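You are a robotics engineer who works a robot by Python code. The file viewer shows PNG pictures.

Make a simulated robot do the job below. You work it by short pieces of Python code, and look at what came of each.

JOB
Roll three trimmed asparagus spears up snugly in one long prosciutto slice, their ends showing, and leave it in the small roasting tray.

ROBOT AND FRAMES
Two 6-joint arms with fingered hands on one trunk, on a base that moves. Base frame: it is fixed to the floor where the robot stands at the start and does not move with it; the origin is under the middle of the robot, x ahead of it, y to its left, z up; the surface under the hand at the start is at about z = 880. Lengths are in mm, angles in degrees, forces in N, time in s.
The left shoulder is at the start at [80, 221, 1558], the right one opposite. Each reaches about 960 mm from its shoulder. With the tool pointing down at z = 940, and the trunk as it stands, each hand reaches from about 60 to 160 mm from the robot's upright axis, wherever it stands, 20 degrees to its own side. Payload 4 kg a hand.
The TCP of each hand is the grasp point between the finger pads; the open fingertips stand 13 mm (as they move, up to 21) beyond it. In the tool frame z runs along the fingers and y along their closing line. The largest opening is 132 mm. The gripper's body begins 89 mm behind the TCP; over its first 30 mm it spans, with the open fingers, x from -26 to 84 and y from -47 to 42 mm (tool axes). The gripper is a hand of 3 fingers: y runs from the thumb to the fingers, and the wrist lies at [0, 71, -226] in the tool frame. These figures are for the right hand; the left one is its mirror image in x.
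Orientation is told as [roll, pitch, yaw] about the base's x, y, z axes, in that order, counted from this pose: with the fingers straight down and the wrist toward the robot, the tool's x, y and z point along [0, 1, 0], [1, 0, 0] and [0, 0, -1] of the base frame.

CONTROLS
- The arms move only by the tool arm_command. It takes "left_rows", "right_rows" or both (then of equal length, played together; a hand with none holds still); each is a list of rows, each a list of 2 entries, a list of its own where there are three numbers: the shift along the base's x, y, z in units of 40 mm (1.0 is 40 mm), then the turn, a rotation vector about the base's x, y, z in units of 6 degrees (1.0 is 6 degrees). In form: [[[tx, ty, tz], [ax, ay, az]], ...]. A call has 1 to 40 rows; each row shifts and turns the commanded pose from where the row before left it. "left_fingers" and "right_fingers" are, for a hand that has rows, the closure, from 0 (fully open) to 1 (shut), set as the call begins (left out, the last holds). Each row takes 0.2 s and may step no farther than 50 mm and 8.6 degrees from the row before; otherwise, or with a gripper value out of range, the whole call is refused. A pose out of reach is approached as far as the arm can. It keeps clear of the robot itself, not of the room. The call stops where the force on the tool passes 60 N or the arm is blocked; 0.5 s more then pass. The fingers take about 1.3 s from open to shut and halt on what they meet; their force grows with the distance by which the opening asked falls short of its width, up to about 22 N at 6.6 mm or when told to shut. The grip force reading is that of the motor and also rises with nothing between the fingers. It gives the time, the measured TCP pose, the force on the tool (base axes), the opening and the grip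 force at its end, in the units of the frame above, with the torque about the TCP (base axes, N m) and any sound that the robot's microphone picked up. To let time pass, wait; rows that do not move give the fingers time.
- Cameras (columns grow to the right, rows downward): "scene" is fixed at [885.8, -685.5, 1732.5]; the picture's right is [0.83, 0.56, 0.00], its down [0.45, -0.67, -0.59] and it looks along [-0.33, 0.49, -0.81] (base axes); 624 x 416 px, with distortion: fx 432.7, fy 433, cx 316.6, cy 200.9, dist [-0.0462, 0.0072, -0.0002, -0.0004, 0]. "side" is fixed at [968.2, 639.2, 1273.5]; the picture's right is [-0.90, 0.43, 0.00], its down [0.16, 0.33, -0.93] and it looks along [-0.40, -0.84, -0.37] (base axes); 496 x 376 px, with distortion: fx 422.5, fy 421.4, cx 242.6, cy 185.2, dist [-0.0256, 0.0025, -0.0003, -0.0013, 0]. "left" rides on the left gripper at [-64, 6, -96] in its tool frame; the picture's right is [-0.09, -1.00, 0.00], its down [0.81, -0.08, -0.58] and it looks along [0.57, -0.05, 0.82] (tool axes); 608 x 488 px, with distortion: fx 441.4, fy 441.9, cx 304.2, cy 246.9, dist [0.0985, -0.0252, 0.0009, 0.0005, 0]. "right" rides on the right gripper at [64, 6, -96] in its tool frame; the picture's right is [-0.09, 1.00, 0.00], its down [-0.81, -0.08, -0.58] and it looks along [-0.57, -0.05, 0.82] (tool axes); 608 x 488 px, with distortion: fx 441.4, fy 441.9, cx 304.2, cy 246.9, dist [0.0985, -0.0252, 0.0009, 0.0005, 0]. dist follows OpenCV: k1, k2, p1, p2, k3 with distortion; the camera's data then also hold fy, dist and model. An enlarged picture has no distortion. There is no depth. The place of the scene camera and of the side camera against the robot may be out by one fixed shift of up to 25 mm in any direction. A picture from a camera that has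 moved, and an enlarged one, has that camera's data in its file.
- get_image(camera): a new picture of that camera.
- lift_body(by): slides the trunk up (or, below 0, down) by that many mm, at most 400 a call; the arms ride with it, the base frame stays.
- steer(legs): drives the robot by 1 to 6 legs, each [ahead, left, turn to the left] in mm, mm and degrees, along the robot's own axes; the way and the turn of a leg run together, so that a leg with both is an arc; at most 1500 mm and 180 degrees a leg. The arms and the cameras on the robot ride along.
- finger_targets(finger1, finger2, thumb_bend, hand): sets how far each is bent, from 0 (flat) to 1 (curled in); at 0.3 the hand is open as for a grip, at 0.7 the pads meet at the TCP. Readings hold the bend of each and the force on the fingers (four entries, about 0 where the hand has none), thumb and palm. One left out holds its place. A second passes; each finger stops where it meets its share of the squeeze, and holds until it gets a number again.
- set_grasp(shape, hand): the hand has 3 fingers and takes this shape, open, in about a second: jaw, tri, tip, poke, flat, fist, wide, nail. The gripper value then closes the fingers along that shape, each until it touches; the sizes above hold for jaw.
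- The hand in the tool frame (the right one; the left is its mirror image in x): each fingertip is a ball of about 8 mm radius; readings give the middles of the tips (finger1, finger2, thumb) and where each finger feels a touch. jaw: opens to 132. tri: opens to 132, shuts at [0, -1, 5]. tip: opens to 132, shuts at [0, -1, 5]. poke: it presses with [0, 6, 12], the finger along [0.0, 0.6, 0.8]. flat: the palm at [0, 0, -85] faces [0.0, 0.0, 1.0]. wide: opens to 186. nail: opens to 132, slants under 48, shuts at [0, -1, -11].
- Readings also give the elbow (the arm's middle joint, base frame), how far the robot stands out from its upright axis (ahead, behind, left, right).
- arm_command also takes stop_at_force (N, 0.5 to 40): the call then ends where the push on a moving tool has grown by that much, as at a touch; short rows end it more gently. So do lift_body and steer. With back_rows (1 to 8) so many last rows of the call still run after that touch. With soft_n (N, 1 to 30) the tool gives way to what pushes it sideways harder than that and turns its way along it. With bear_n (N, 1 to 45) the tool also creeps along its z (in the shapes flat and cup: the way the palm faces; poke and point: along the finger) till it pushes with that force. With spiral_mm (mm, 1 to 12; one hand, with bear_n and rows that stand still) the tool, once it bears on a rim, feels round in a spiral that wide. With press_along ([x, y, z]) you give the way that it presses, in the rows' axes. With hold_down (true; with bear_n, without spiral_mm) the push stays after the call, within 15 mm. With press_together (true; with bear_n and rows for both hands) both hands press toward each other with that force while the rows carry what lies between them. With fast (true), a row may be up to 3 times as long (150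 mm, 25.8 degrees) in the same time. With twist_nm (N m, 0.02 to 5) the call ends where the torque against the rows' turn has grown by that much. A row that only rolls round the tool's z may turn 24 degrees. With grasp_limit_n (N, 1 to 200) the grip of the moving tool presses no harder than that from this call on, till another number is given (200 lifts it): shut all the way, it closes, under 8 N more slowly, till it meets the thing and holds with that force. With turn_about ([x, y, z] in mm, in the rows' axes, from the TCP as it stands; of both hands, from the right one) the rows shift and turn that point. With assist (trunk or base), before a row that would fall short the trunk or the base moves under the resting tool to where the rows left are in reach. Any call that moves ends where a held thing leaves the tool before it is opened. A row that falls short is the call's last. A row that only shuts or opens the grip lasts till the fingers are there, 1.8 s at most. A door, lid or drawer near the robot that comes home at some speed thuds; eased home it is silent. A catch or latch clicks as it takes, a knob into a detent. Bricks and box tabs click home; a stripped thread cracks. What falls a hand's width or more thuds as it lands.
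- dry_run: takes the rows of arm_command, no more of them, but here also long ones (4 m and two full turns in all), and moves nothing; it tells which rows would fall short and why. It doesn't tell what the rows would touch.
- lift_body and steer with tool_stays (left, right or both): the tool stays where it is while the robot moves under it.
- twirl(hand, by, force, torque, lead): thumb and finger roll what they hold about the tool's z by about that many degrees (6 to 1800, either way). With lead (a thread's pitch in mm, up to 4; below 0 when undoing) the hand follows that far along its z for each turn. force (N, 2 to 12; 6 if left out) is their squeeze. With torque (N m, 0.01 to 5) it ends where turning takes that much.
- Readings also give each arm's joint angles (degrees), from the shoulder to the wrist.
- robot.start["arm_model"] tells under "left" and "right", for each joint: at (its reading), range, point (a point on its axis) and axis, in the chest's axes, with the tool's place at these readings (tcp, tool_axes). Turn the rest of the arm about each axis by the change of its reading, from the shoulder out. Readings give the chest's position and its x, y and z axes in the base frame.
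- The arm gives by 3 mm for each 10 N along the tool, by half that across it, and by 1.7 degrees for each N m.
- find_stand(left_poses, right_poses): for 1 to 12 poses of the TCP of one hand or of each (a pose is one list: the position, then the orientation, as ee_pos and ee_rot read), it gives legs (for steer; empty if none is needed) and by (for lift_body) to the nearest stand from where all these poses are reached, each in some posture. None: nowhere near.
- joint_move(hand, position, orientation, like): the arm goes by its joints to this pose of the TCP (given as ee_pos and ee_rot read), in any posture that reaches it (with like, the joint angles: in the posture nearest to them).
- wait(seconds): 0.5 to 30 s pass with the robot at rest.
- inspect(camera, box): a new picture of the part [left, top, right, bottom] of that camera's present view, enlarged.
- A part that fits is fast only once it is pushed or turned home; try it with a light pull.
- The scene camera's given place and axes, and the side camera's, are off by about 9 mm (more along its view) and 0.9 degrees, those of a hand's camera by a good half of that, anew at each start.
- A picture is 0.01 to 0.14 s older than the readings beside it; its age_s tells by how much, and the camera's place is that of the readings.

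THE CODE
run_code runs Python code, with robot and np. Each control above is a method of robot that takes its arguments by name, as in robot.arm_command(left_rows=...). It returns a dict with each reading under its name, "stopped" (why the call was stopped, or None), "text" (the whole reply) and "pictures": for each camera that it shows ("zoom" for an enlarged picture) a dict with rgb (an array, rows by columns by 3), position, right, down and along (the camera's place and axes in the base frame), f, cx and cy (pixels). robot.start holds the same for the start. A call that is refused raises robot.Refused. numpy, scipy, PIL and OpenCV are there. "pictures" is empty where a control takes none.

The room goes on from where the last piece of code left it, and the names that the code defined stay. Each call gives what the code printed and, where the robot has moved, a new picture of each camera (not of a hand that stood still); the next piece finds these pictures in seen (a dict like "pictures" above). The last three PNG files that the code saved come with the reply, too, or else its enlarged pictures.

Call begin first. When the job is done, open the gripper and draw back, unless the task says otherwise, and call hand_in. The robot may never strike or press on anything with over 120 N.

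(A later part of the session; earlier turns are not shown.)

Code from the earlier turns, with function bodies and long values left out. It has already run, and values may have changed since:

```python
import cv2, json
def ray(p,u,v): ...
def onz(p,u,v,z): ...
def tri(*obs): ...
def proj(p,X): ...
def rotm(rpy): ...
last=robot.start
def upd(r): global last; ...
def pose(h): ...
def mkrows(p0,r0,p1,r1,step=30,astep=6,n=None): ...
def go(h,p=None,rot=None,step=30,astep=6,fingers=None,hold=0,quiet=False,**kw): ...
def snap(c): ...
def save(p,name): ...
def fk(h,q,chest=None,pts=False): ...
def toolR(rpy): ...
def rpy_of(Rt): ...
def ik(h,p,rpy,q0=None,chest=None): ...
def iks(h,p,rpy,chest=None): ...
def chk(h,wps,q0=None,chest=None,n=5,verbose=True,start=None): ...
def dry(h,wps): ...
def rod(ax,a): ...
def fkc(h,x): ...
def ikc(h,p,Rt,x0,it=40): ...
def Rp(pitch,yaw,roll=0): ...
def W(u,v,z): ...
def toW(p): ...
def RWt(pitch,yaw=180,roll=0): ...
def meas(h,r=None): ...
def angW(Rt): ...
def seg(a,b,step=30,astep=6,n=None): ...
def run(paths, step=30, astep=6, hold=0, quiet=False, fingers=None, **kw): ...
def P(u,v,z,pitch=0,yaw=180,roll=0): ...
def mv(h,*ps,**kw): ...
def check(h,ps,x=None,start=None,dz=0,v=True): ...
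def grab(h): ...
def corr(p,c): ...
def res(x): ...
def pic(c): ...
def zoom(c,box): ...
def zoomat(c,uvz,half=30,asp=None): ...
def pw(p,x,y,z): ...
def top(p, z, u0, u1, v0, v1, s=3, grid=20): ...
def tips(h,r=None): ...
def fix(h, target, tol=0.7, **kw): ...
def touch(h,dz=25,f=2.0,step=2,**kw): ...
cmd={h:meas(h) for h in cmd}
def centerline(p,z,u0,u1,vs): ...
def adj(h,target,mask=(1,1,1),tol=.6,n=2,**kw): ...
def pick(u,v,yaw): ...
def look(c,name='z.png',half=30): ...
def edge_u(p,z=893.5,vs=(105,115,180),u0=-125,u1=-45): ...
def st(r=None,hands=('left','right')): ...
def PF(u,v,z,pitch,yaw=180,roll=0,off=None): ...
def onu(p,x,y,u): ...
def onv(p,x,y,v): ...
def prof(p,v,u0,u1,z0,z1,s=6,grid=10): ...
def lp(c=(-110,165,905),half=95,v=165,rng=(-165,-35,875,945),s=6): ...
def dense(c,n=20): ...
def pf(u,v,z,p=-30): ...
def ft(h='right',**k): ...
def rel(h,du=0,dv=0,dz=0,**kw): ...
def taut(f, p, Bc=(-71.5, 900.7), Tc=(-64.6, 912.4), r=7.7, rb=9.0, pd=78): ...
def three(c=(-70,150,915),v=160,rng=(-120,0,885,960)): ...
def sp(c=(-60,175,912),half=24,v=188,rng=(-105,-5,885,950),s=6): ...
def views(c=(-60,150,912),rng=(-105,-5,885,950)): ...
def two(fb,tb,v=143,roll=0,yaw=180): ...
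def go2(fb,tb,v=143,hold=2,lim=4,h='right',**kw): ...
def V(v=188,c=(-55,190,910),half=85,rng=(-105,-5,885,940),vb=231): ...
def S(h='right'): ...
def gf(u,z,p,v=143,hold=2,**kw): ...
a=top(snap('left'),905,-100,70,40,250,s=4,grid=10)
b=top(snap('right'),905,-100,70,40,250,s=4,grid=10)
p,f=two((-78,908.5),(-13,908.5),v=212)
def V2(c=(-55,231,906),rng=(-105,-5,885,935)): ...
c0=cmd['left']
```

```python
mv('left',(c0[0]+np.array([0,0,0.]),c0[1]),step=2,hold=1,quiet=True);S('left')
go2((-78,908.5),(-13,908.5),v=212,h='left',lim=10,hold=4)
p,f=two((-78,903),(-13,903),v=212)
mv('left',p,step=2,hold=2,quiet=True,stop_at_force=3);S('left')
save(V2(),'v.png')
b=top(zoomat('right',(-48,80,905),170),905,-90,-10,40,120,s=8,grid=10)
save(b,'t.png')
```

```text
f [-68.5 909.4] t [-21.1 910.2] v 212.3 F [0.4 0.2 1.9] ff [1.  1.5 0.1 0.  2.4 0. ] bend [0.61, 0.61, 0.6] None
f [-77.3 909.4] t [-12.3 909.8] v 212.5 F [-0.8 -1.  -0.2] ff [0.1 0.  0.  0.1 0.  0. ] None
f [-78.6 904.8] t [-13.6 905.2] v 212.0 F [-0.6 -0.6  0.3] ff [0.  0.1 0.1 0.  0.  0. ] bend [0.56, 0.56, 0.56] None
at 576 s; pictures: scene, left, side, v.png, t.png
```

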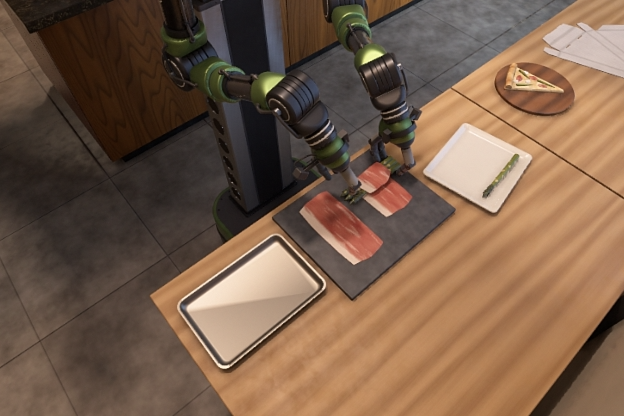

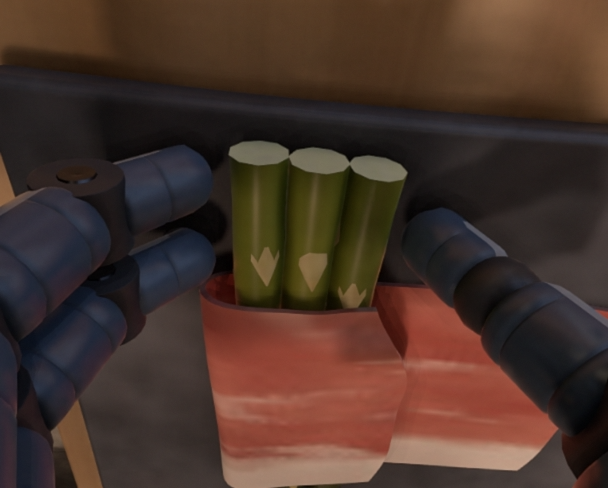

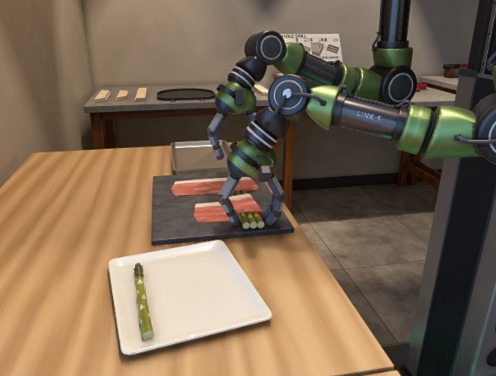

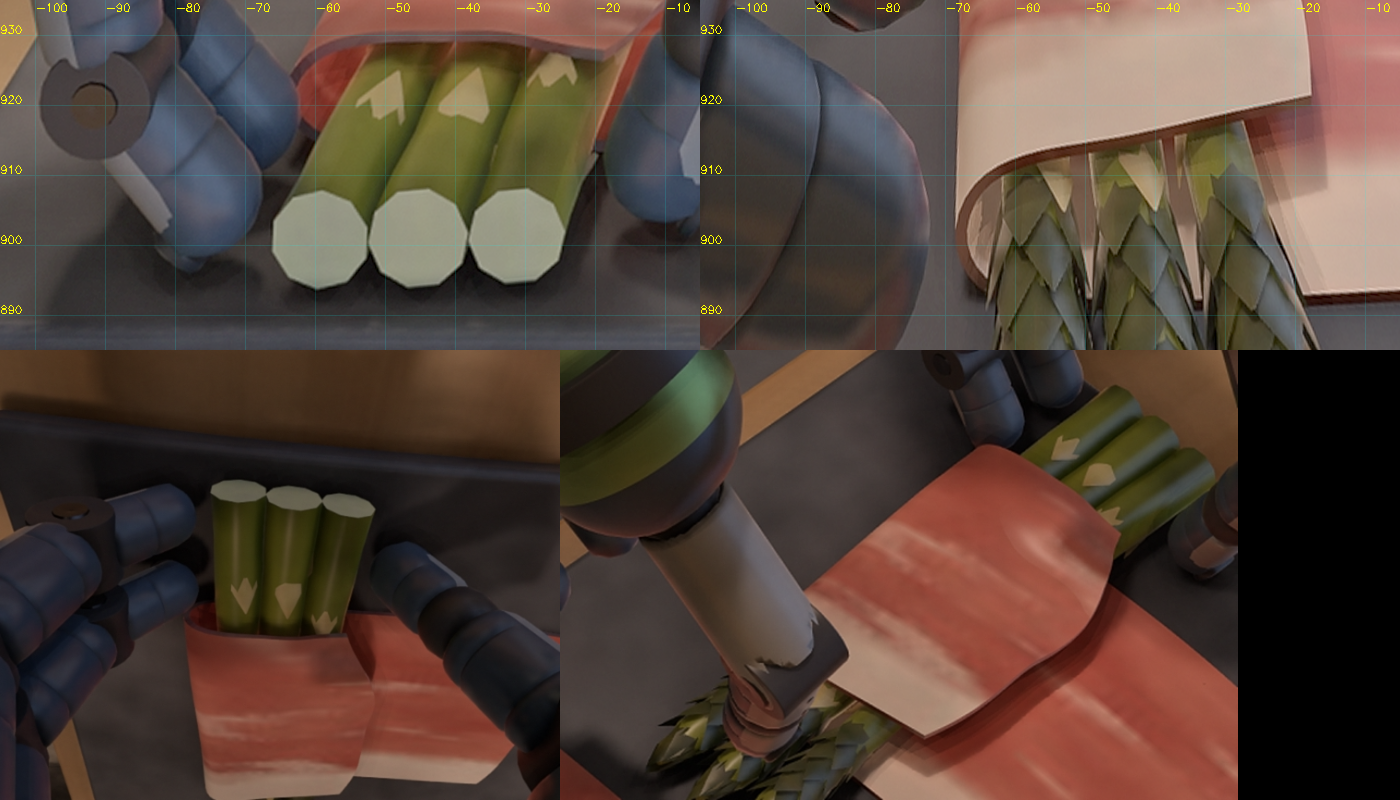

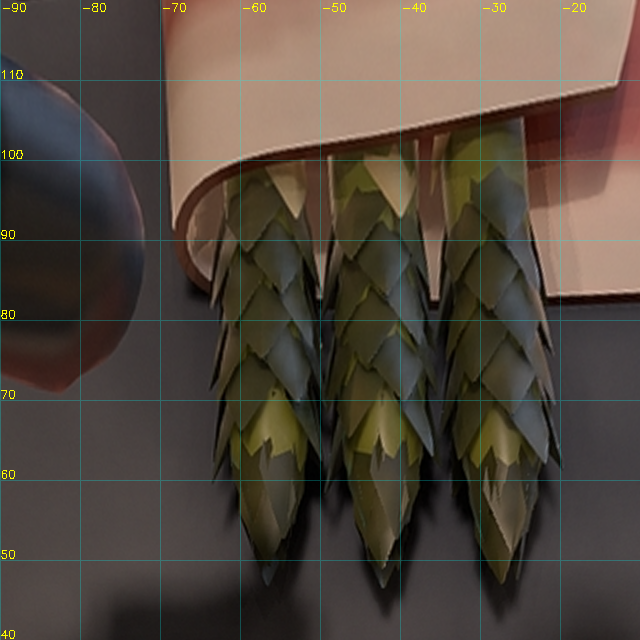

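```python
TH=np.array(last['right_fingertips'])[2];print(TH)
def pt(u,v,z,p=10,roll=10): return PF(u,v,z,p,180,roll,off=TH)
q,e=check('right',[pt(-42,70,940),pt(-42,70,912)])
mv('right',pt(-42,69,945),pt(-42,69,922),hold=2,step=15,quiet=True);adj('right',pt(-42,69,922));S()
save(V2(),'v.png')
```

```text
[  0.3 -41.7   4.3]
right [-82.3  68.3 951.4] [ 10. 180.  10.] q [ -14.2   -7.8  115.7    1.4  -76.6 -163.1] err 0.1
right [-82.3  68.3 923.4] [ 10. 180.  10.] q [ -14.2   -8.5  111.6    1.4  -71.9 -163.2] err 0.0
f [-104.6  934.4] t [-41.4 924.1] v 69.1 F [ 0.2  0.4 -0.7] ff [0.  0.1 0.1 0.  0.  0. ] bend [0.61, 0.62, 0.5] None
at 578 s; pictures: scene, right, side, v.png
```

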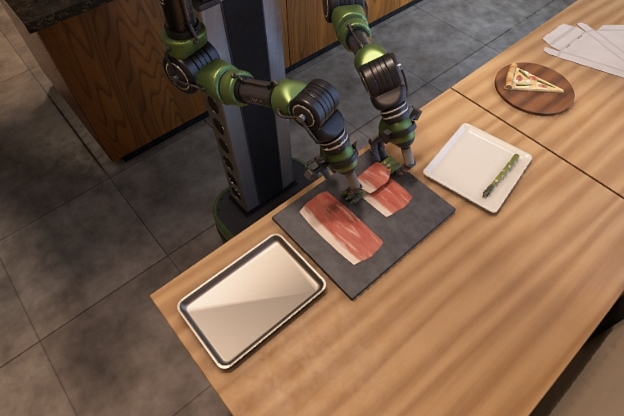

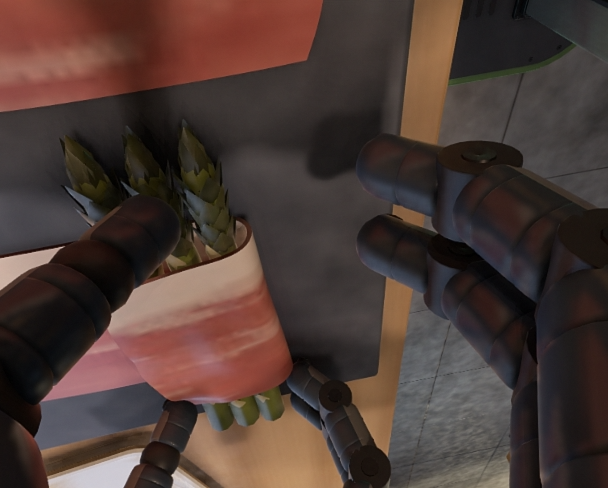

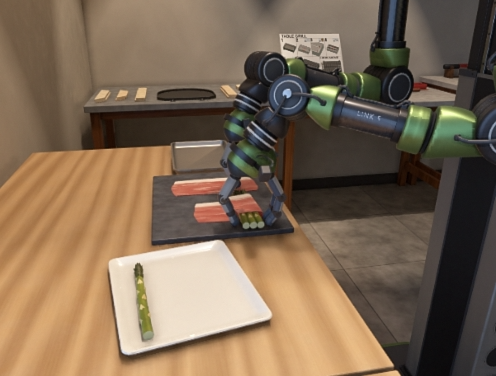

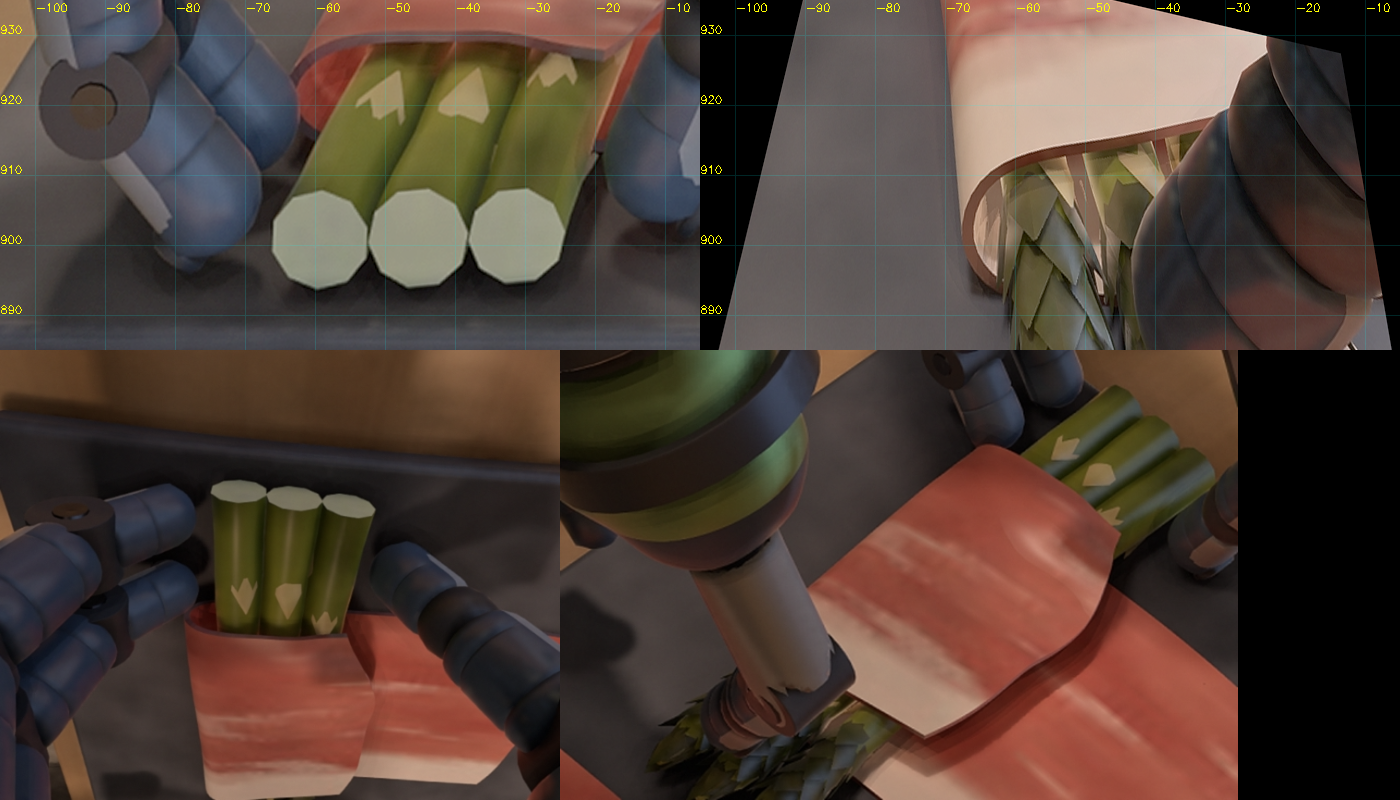

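```python
ims=[]
def butt(c=(-50,231,906),rng=(-80,-15,885,930),s=6): return prof(zoomat('side',c,22),231,*rng,s=s,grid=5)
for z in (915,913,911.5):
    r=mv('right',pt(-41.5,69,z),step=2,hold=2,quiet=True);S()
    ims.append(butt())
    if last['right_ft_force'][2]>3: break
save(np.hstack(ims),'v.png')
```

```text
f [-103.8  926.4] t [-40.7 916.1] v 70.6 F [ 1.1 -0.3 -0.1] ff [0.2 0.1 0.  0.  0.1 0. ] bend [0.61, 0.62, 0.5] None
f [-105.2  923.4] t [-42.  913.1] v 70.2 F [ 0.1 -0.7  1.8] ff [0.1 0.1 0.1 0.  0.3 0.1] bend [0.61, 0.62, 0.5] None
f [-103.8  922.3] t [-39.4 912.1] v 70.0 F [ 0.2 -0.   0.7] ff [0.  0.  0.  0.  1.3 0.1] bend [0.61, 0.62, 0.5] None
at 582 s; pictures: scene, right, side, v.png
```

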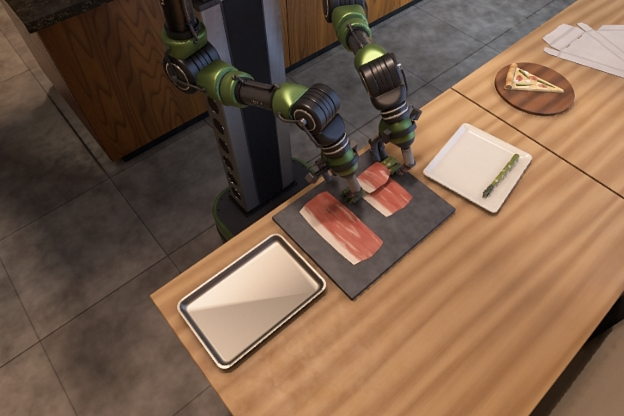

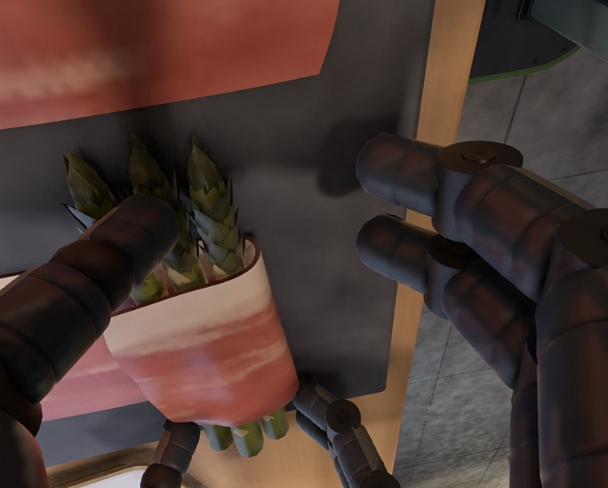

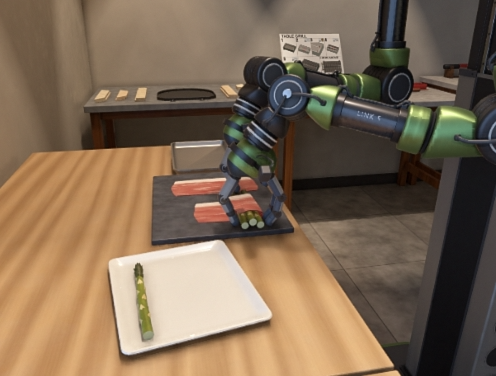

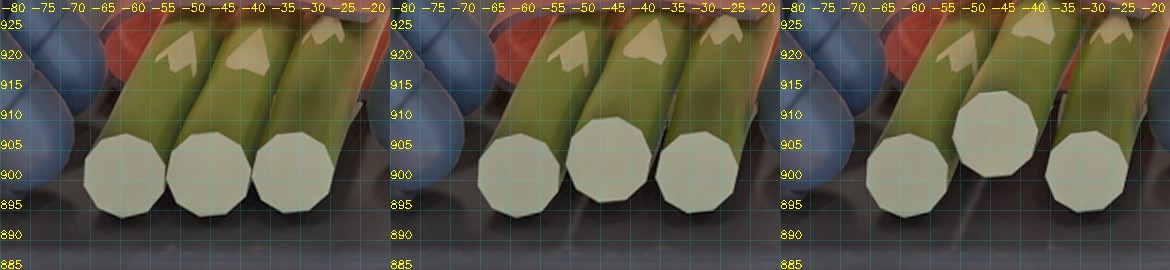

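```python
ims=[]
r=mv('right',pt(-42,69,910),step=1,hold=2,quiet=True);S();ims.append(butt())
p,f=two((-78,902.5),(-13,902.5),v=212)
mv('left',p,step=2,hold=1,quiet=True);S('left')
mv('left',cmd['left'],fingers=.77,hold=10,grasp_limit_n=3,quiet=True);S('left');print(last['left_width'],last['left_finger_force']);ims.append(butt())
save(np.hstack(ims),'b.png');save(V2(),'v.png')
```

```text
f [-104.   921.6] t [-40.6 912.1] v 69.8 F [-0.3 -0.2  2.8] ff [0.  0.  0.  0.  2.5 0. ] bend [0.61, 0.62, 0.5] None
f [-78.5 904.4] t [-13.5 904.8] v 212.4 F [ 0.1  0.8 -0.5] ff [0.1 0.  0.1 0.  0.  0. ] bend [0.56, 0.56, 0.56] None
f [-69.3 902.2] t [-22.3 902.7] v 212.1 F [-0.6 -0.7  0.3] ff [0.1 0.9 0.1 0.  0.6 0.1] bend [0.61, 0.61, 0.6] None
31.2 0.1
at 587 s; pictures: scene, left, side, b.png, v.png
```

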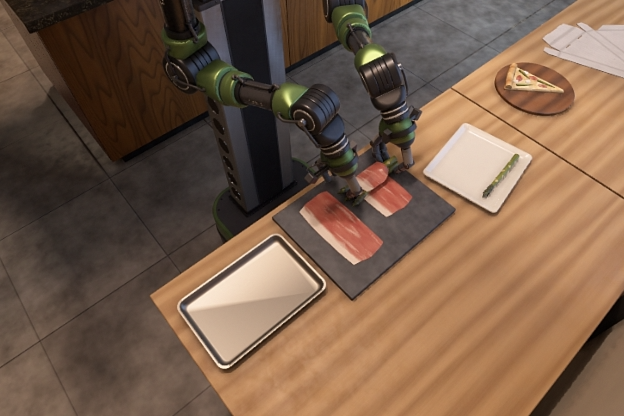

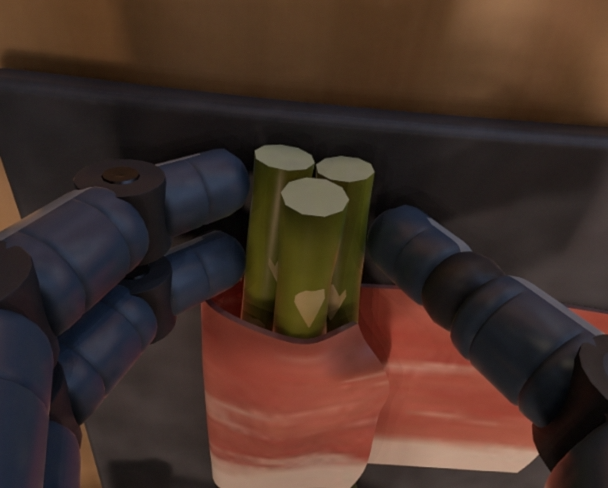

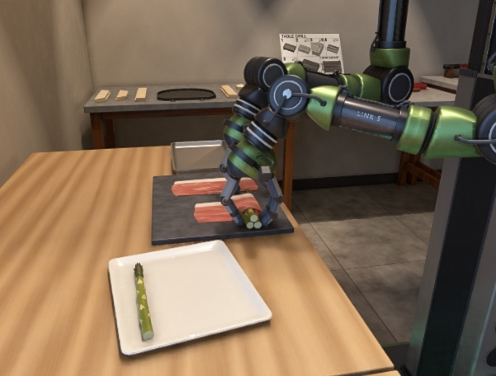

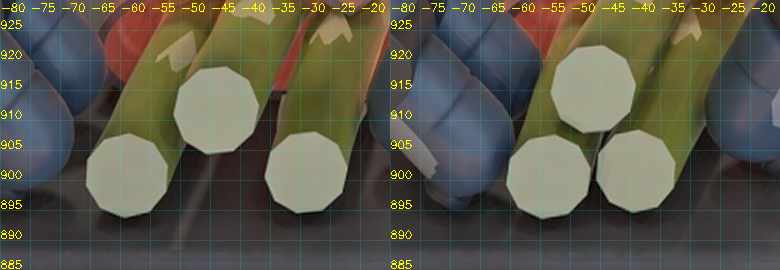

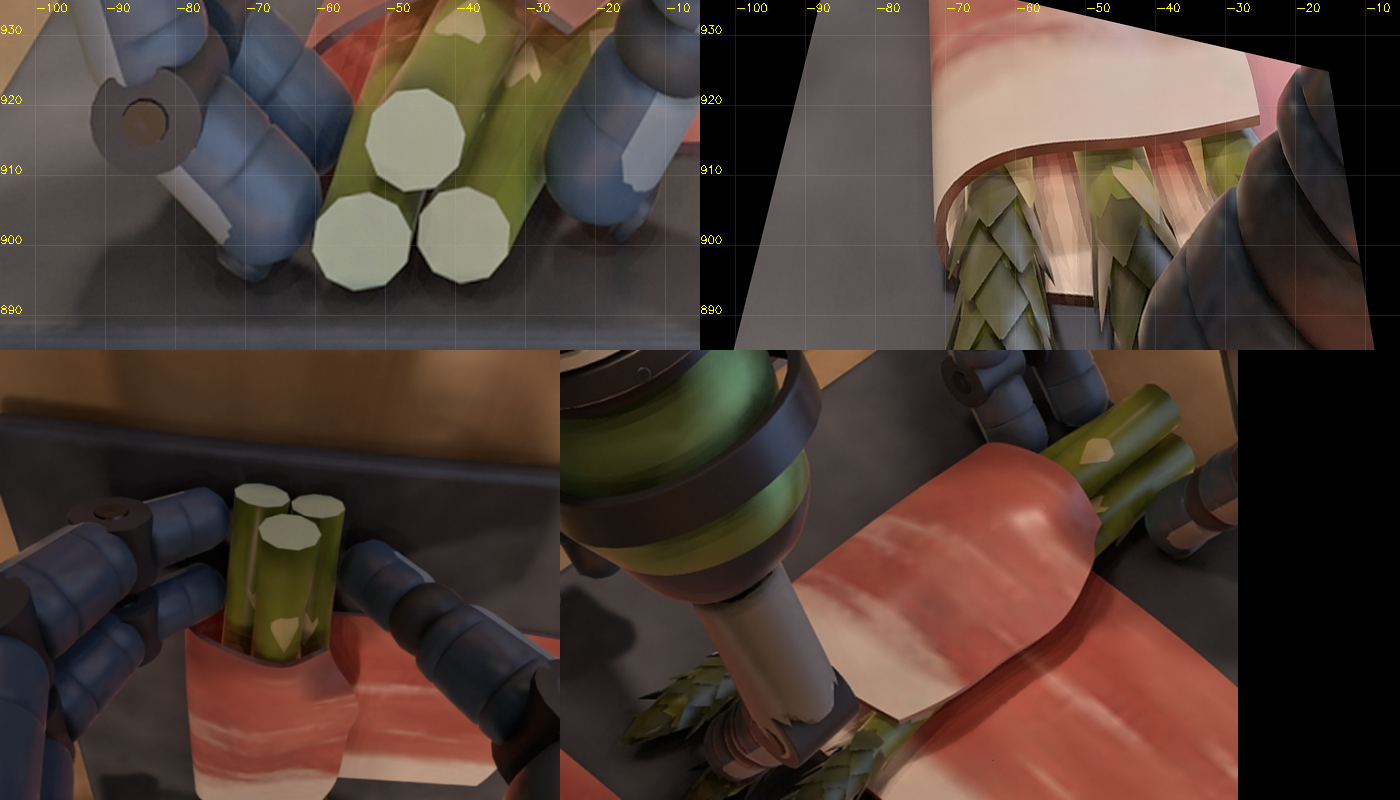

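```python
mv('right',pt(-42,69,925),pt(-15,50,965,0,12),step=10,hold=1,quiet=True);S()
ims=[butt()]
mv('left',cmd['left'],fingers=.84,hold=10,grasp_limit_n=6,quiet=True);S('left');print(last['left_width'],last['left_finger_force']);ims.append(butt())
save(np.hstack(ims),'b.png');save(V2(),'v.png')
```

```text
f [-78.3 963.9] t [-13.4 964.3] v 50.5 F [ 0.4  0.2 -0.7] ff [0.  0.  0.  0.1 0.  0. ] bend [0.61, 0.62, 0.5] None
f [-65.6 902.4] t [-24.6 904. ] v 212.2 F [-0.4  0.3 -0.1] ff [3.5 1.9 0.1 0.1 5.4 0.1] bend [0.63, 0.63, 0.62] None
26.1 6.1
at 597 s; pictures: scene, right, left, side, b.png, v.png
```

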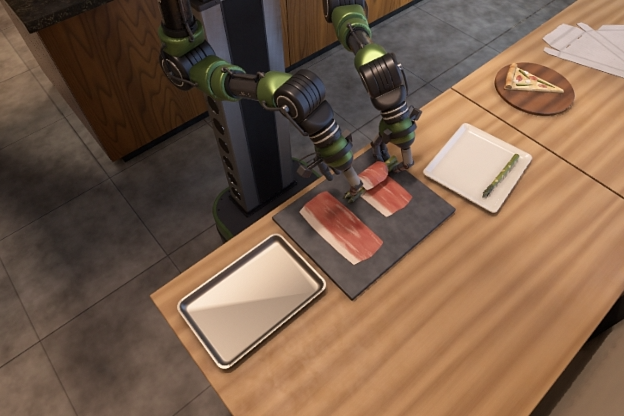

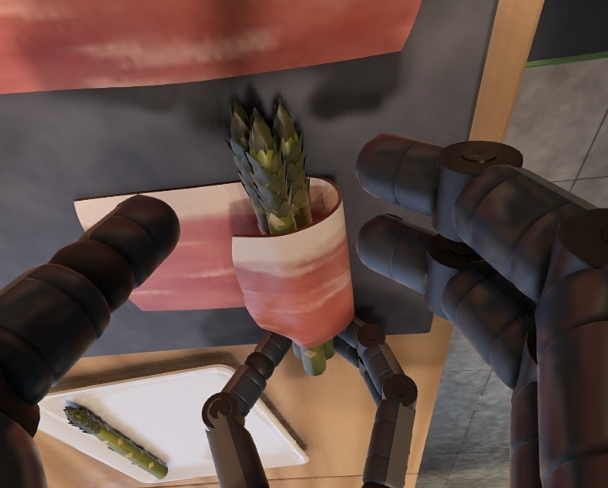

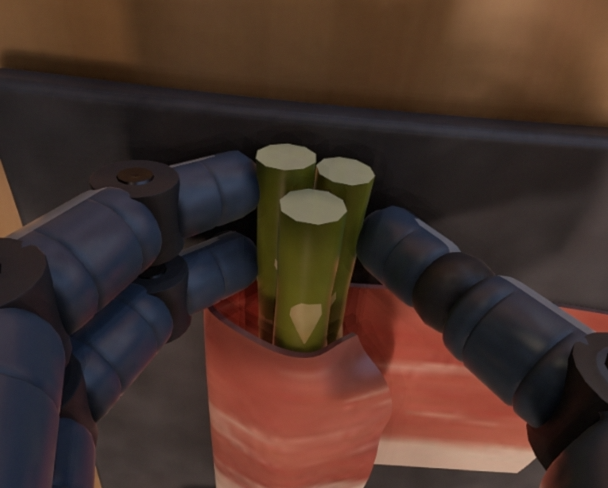

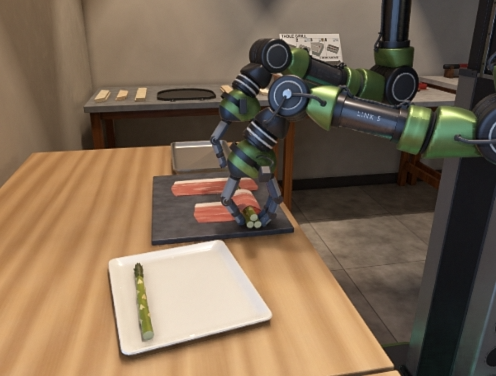

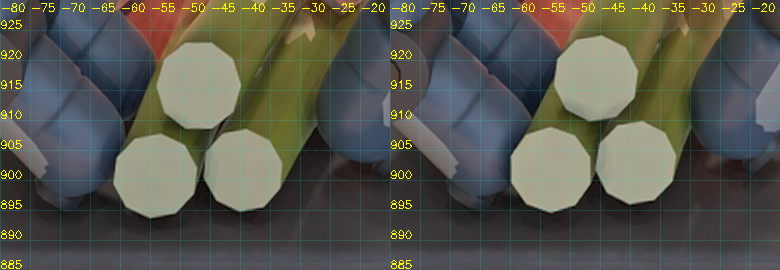

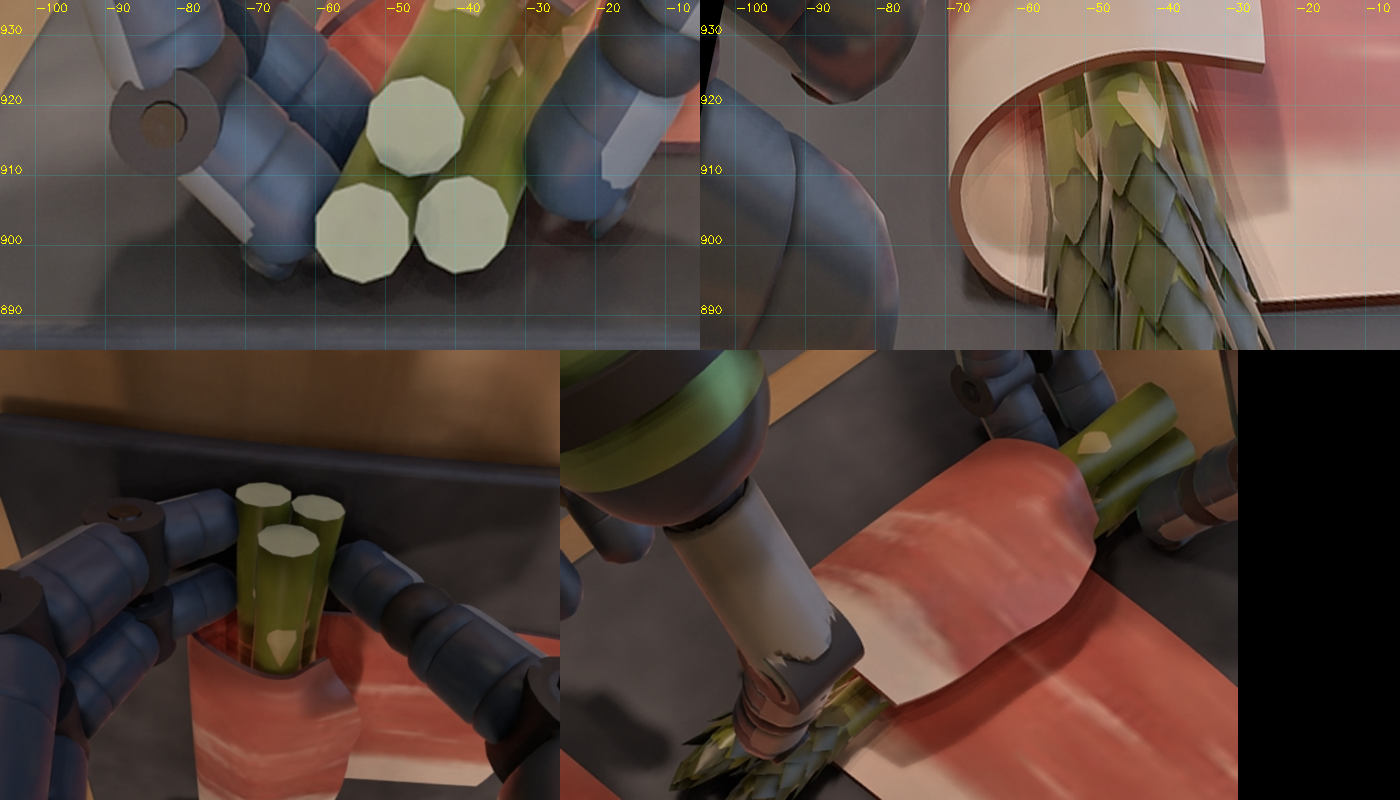

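```python
rel('left',du=-10,step=2,hold=2);S('left')
def V3(c=(-55,141,908)):
    a=prof(zoomat('side',(c[0],200,c[2]),28),188,c[0]-45,c[0]+50,885,940,s=7);b=prof(zoomat('right',(c[0],95,c[2]),150),94,c[0]-45,c[0]+50,885,940,s=7)
    d=snap('left')['rgb'][::-1,::-1];e=zoomat('scene',c,36)['rgb']
    f=lambda b:cv2.resize(np.ascontiguousarray(b),(int(b.shape[1]*450/b.shape[0]),450))
    r1=np.hstack([a,b]);r2=np.hstack([f(d),f(e)])
    r2=np.pad(r2,((0,0),(0,max(0,r1.shape[1]-r2.shape[1])),(0,0)))[:,:r1.shape[1]]
    return np.vstack([r1,r2])
save(V3(),'v.png')
a=top(snap('left'),915,-100,70,40,250,s=4,grid=10);b=top(snap('right'),915,-100,70,40,250,s=4,grid=10)
save(np.hstack([a,b]),'t.png')
```

```text
L uvz [-54.3 211.7 907.7] pyr [  0.4 180.   -0. ] F [-0.1  0.7 -0.1] w 25.5 gf 6.1 ff [2.6, 1.9, 0.1, 0.0, 4.5, 0.0] | cmd [-56.  212.  907.5]
  > left_touch: [[-11.9, 14.3, 5.0], [10.7, 13.4, 5.1], [0.5, -14.1, 3.5]]
f [-73.7 902.9] t [-33.4 904.6] v 211.5 F [-0.1  0.7 -0.1] ff [2.6 1.9 0.1 0.  4.5 0. ] bend [0.63, 0.63, 0.62] None
at 599 s; pictures: scene, left, side, v.png, t.png
```

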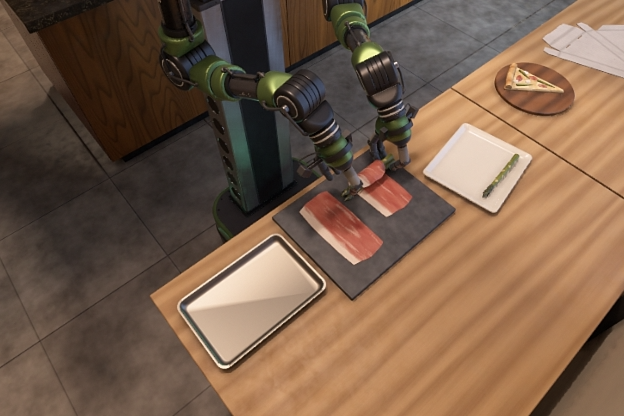

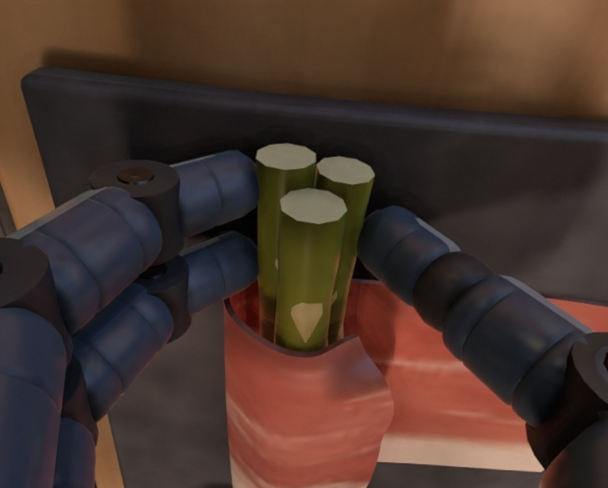

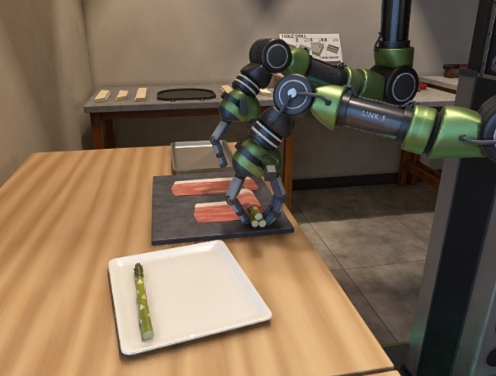

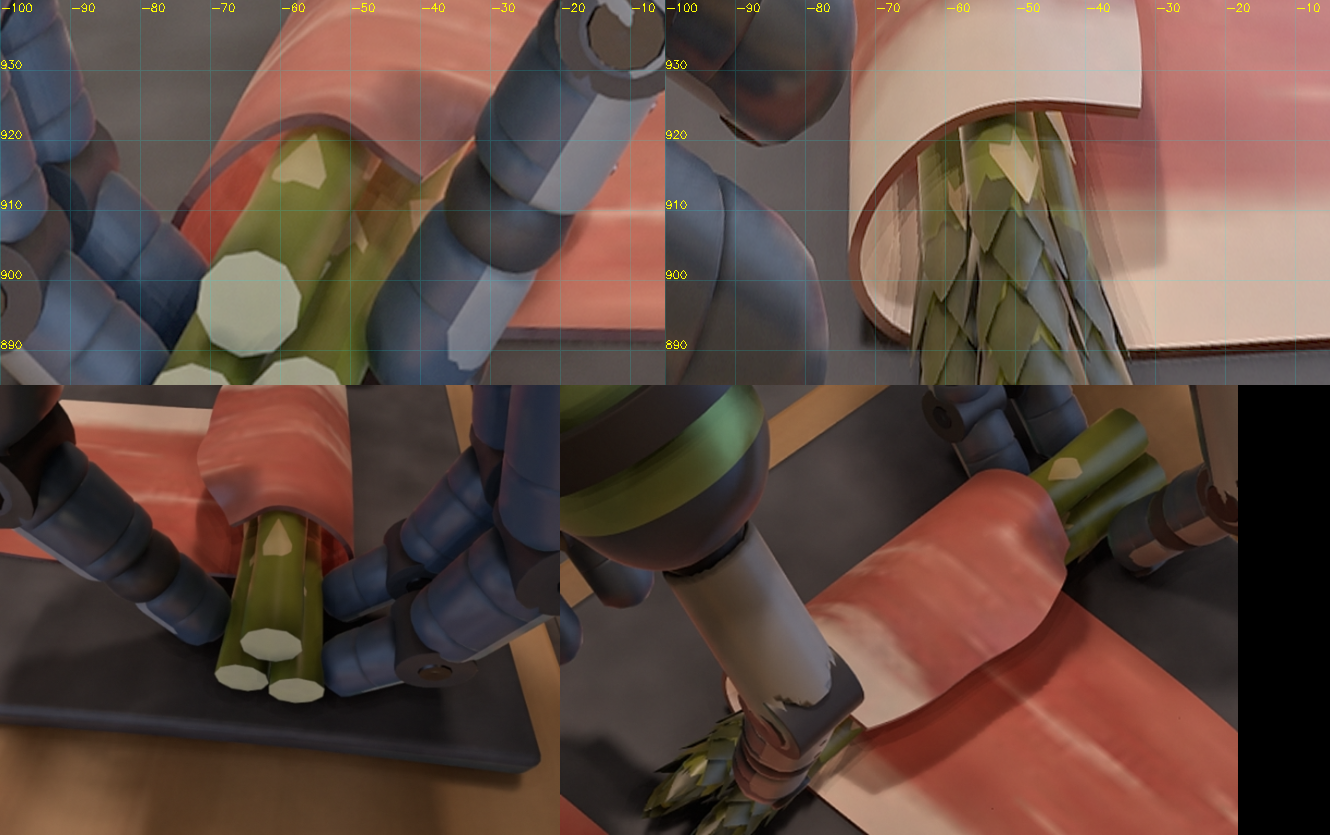

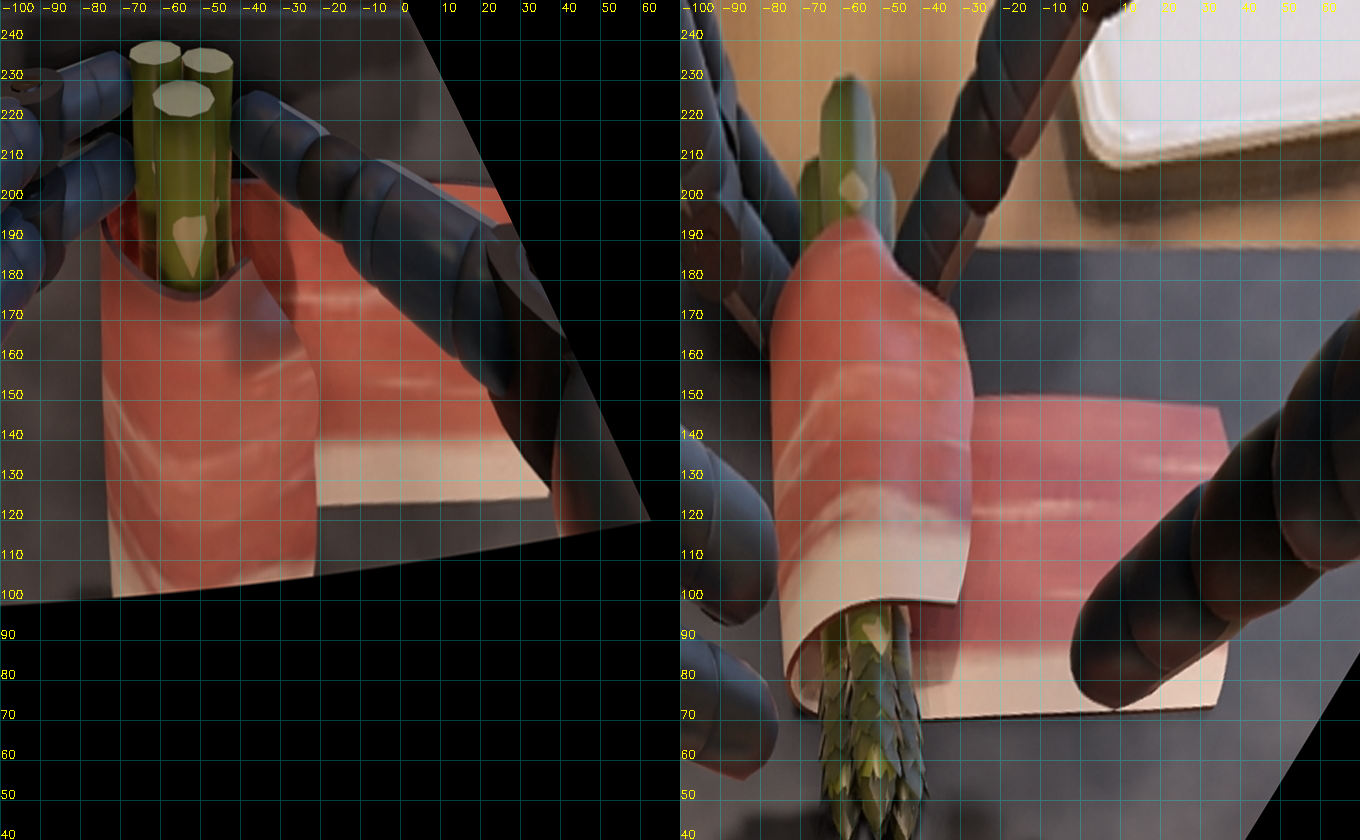

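```python
ft(thumb_bend=.42);upd(robot.wait(seconds=.5));print(last['right_fingertips'])
FS=np.array(last['right_fingertips'])[:2].mean(0)
def dry(h,*ps):
    rows=[];c=cmd[h]
    for p in ps: rows+=seg(c,p,30,6);c=p
    r=robot.dry_run(**{h+'_rows':rows});print(r['text'][:400])
for v,ro in ((138,8),(138,14),(138,20),(130,10)):
    print(v,ro);dry('right',PF(-95,100,950,-15,180,ro,off=FS),PF(-92,v,935,-15,180,ro,off=FS),PF(-78,v,906,-15,180,ro,off=FS),PF(-78,v,906,0,180,ro,off=FS))
```

```text
[[12.7, 22.6, 5.3], [-12.3, 22.0, 5.0], [0.0, -54.6, 3.9]]
138 8
every row is in reach
right fingertips at the last pose, as now bent (base frame): [[572.0, -79.0, 906.0], [580.0, -56.0, 909.0], [651.0, -88.0, 908.0]]
138 14
every row is in reach
right fingertips at the last pose, as now bent (base frame): [[573.0, -78.0, 904.0], [580.0, -56.0, 910.0], [651.0, -88.0, 908.0]]
138 20
every row is in reach
right fingertips at the last pose, as now bent (base frame): [[573.0, -78.0, 903.0], [579.0, -57.0, 911.0], [651.0, -88.0, 908.0]]
130 10
every row is in reach
right fingertips at the last pose, as now bent (base frame): [[571.0, -87.0, 905.0], [578.0, -64.0, 909.0], [649.0, -96.0, 908.0]]
at 601 s; pictures: scene, right, side
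```

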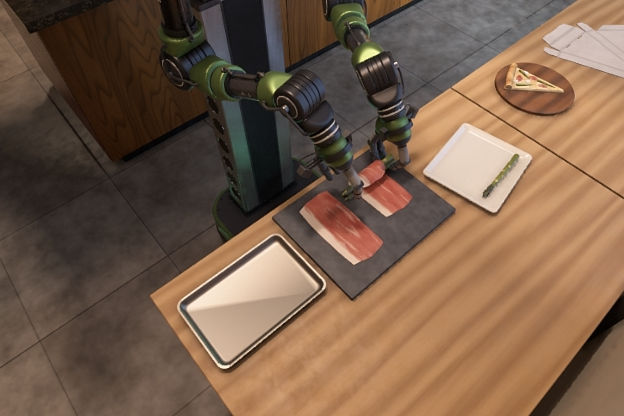

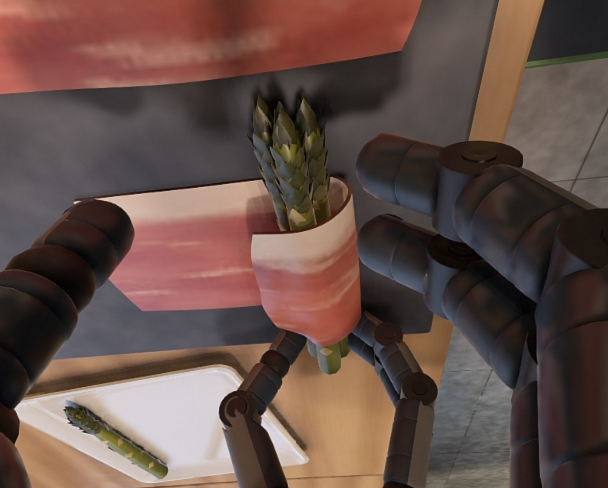

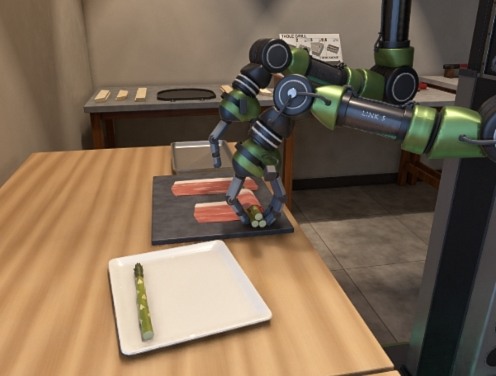

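```python
RO=13;VR=138
def gf(u,z,p,v=None,hold=2,ro=None,**kw):
    r=mv('right',PF(u,VR if v is None else v,z,p,180,RO if ro is None else ro,off=FS),hold=hold,quiet=True,**kw);S();return r
gf(-92,950,-12,v=95)
gf(-92,935,-12,step=8,stop_at_force=6);S('left')
gf(-90,907.5,-12,step=6,stop_at_force=5);S('left')
print(tips('right'))
save(V3(),'v.png')
```

```text
f [-91.1 952.1] t [-16.2 969. ] v 91.3 F [ 0.1 -0.5  0. ] ff [0.  0.  0.  0.1 0.  0. ] bend [0.61, 0.62, 0.42] None
f [-89.2 934.6] t [-14.2 951.5] v 134.5 F [-0.6  0.5 -0.8] ff [0.  0.1 0.  0.1 0.1 0. ] bend [0.61, 0.62, 0.42] None
f [-73.7 902.9] t [-33.4 904.4] v 211.5 F [-0.7  0.4  0.5] ff [2.9 2.3 0.  0.1 5.3 0.1] bend [0.63, 0.63, 0.62] None
f [-88.9 908.6] t [-13.9 925.5] v 135.8 F [-0.7 -0.3 -0.6] ff [0.  0.  0.1 0.1 0.  0.1] bend [0.61, 0.62, 0.42] None
f [-73.8 902.9] t [-33.5 904.4] v 211.5 F [-0.5 -0.2 -0.8] ff [2.9 2.5 0.  0.  5.3 0. ] bend [0.63, 0.63, 0.62] None
[[-89.1 127.2 905.6]
 [-88.7 151.4 911.7]
 [-13.9 135.8 925.5]]
at 606 s; pictures: scene, right, side, v.png
```

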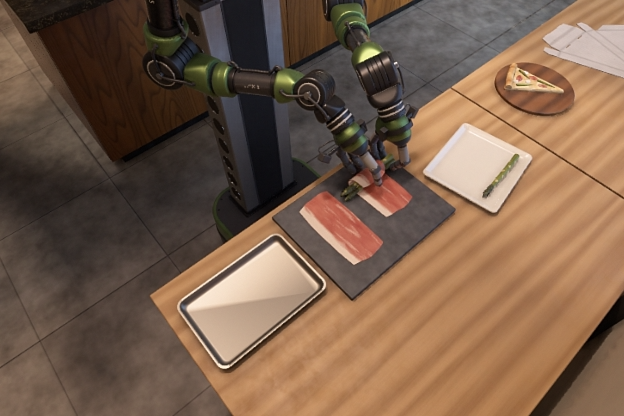

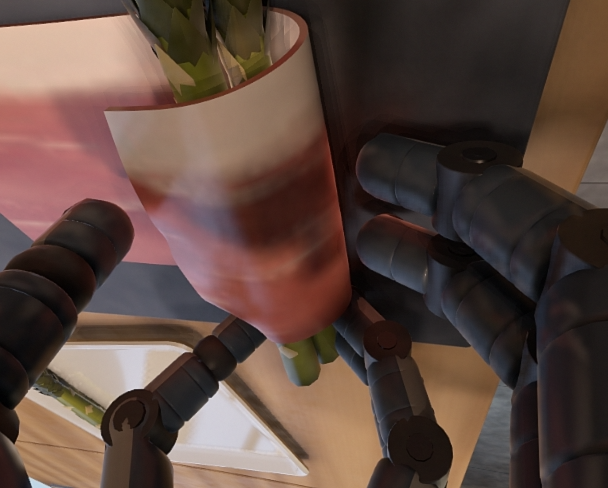

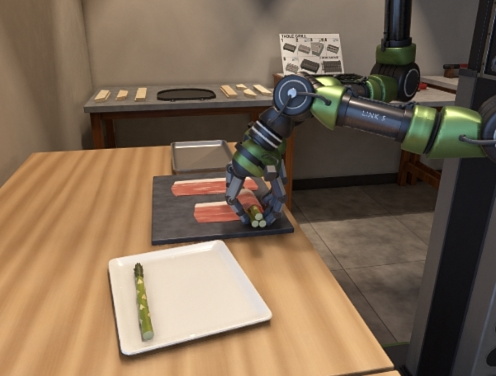

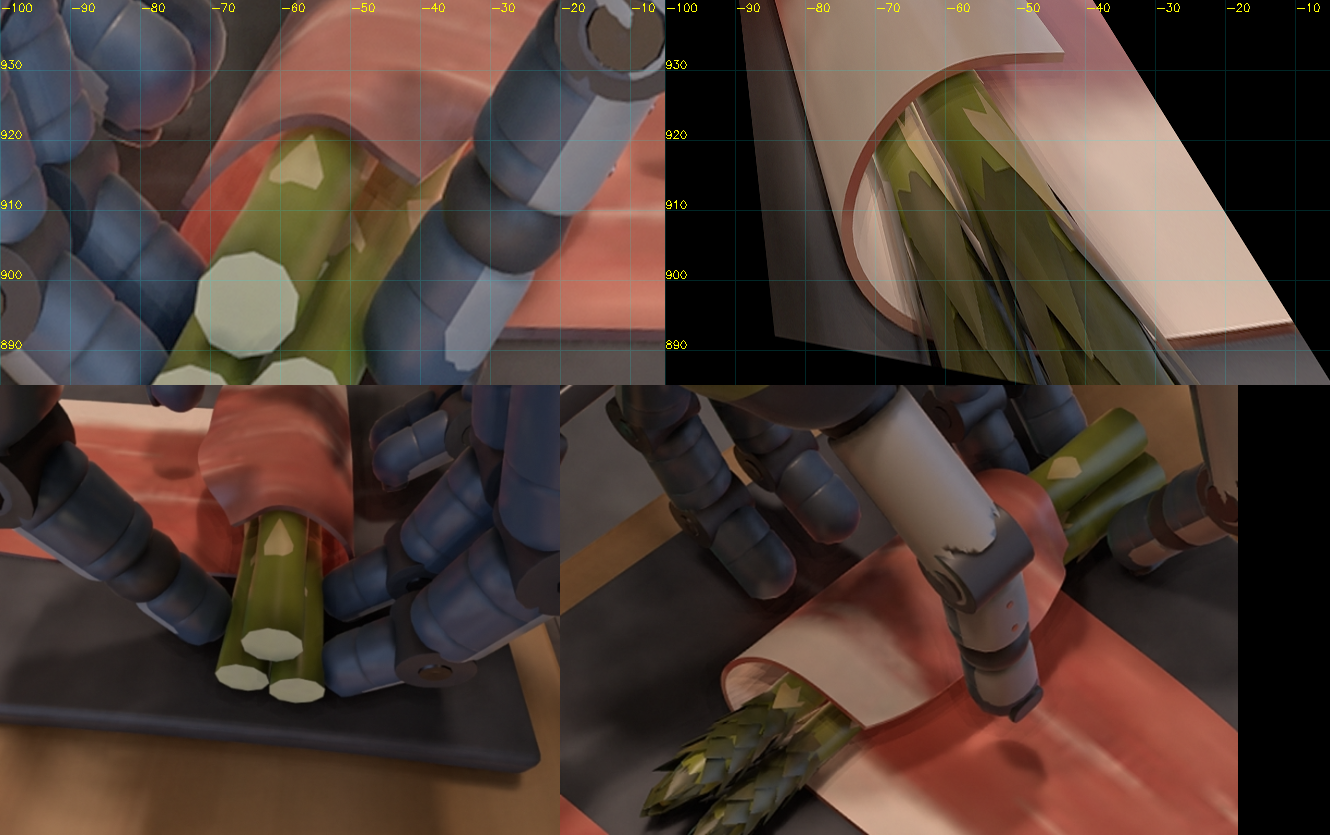

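```python
gf(-85,905.5,-12,step=2)
gf(-80,906.5,-12,step=2)
gf(-76.5,909,-12,step=2)
S('left')
save(V3(),'v.png')
```

```text
f [-83.3 908.3] t [ -8.3 925. ] v 134.8 F [ 0.4 -0.1 -0.6] ff [0.1 0.1 0.  0.  0.  0. ] bend [0.61, 0.62, 0.42] None
f [-78.8 907.3] t [ -3.8 924.3] v 135.0 F [-1.  -0.3 -0.6] ff [0.1 0.1 0.  0.1 0.  0.1] bend [0.61, 0.62, 0.42] None
f [-75.4 909.5] t [ -0.5 926.4] v 135.0 F [0.  0.  0.6] ff [0.1 0.1 0.  0.1 0.  0. ] bend [0.61, 0.62, 0.42] None
f [-73.6 902.8] t [-33.2 903.7] v 212.1 F [ 0.2  0.1 -0.1] ff [2.6 2.  0.1 0.  4.6 0. ] bend [0.63, 0.63, 0.62] None
at 610 s; pictures: scene, right, side, v.png
```

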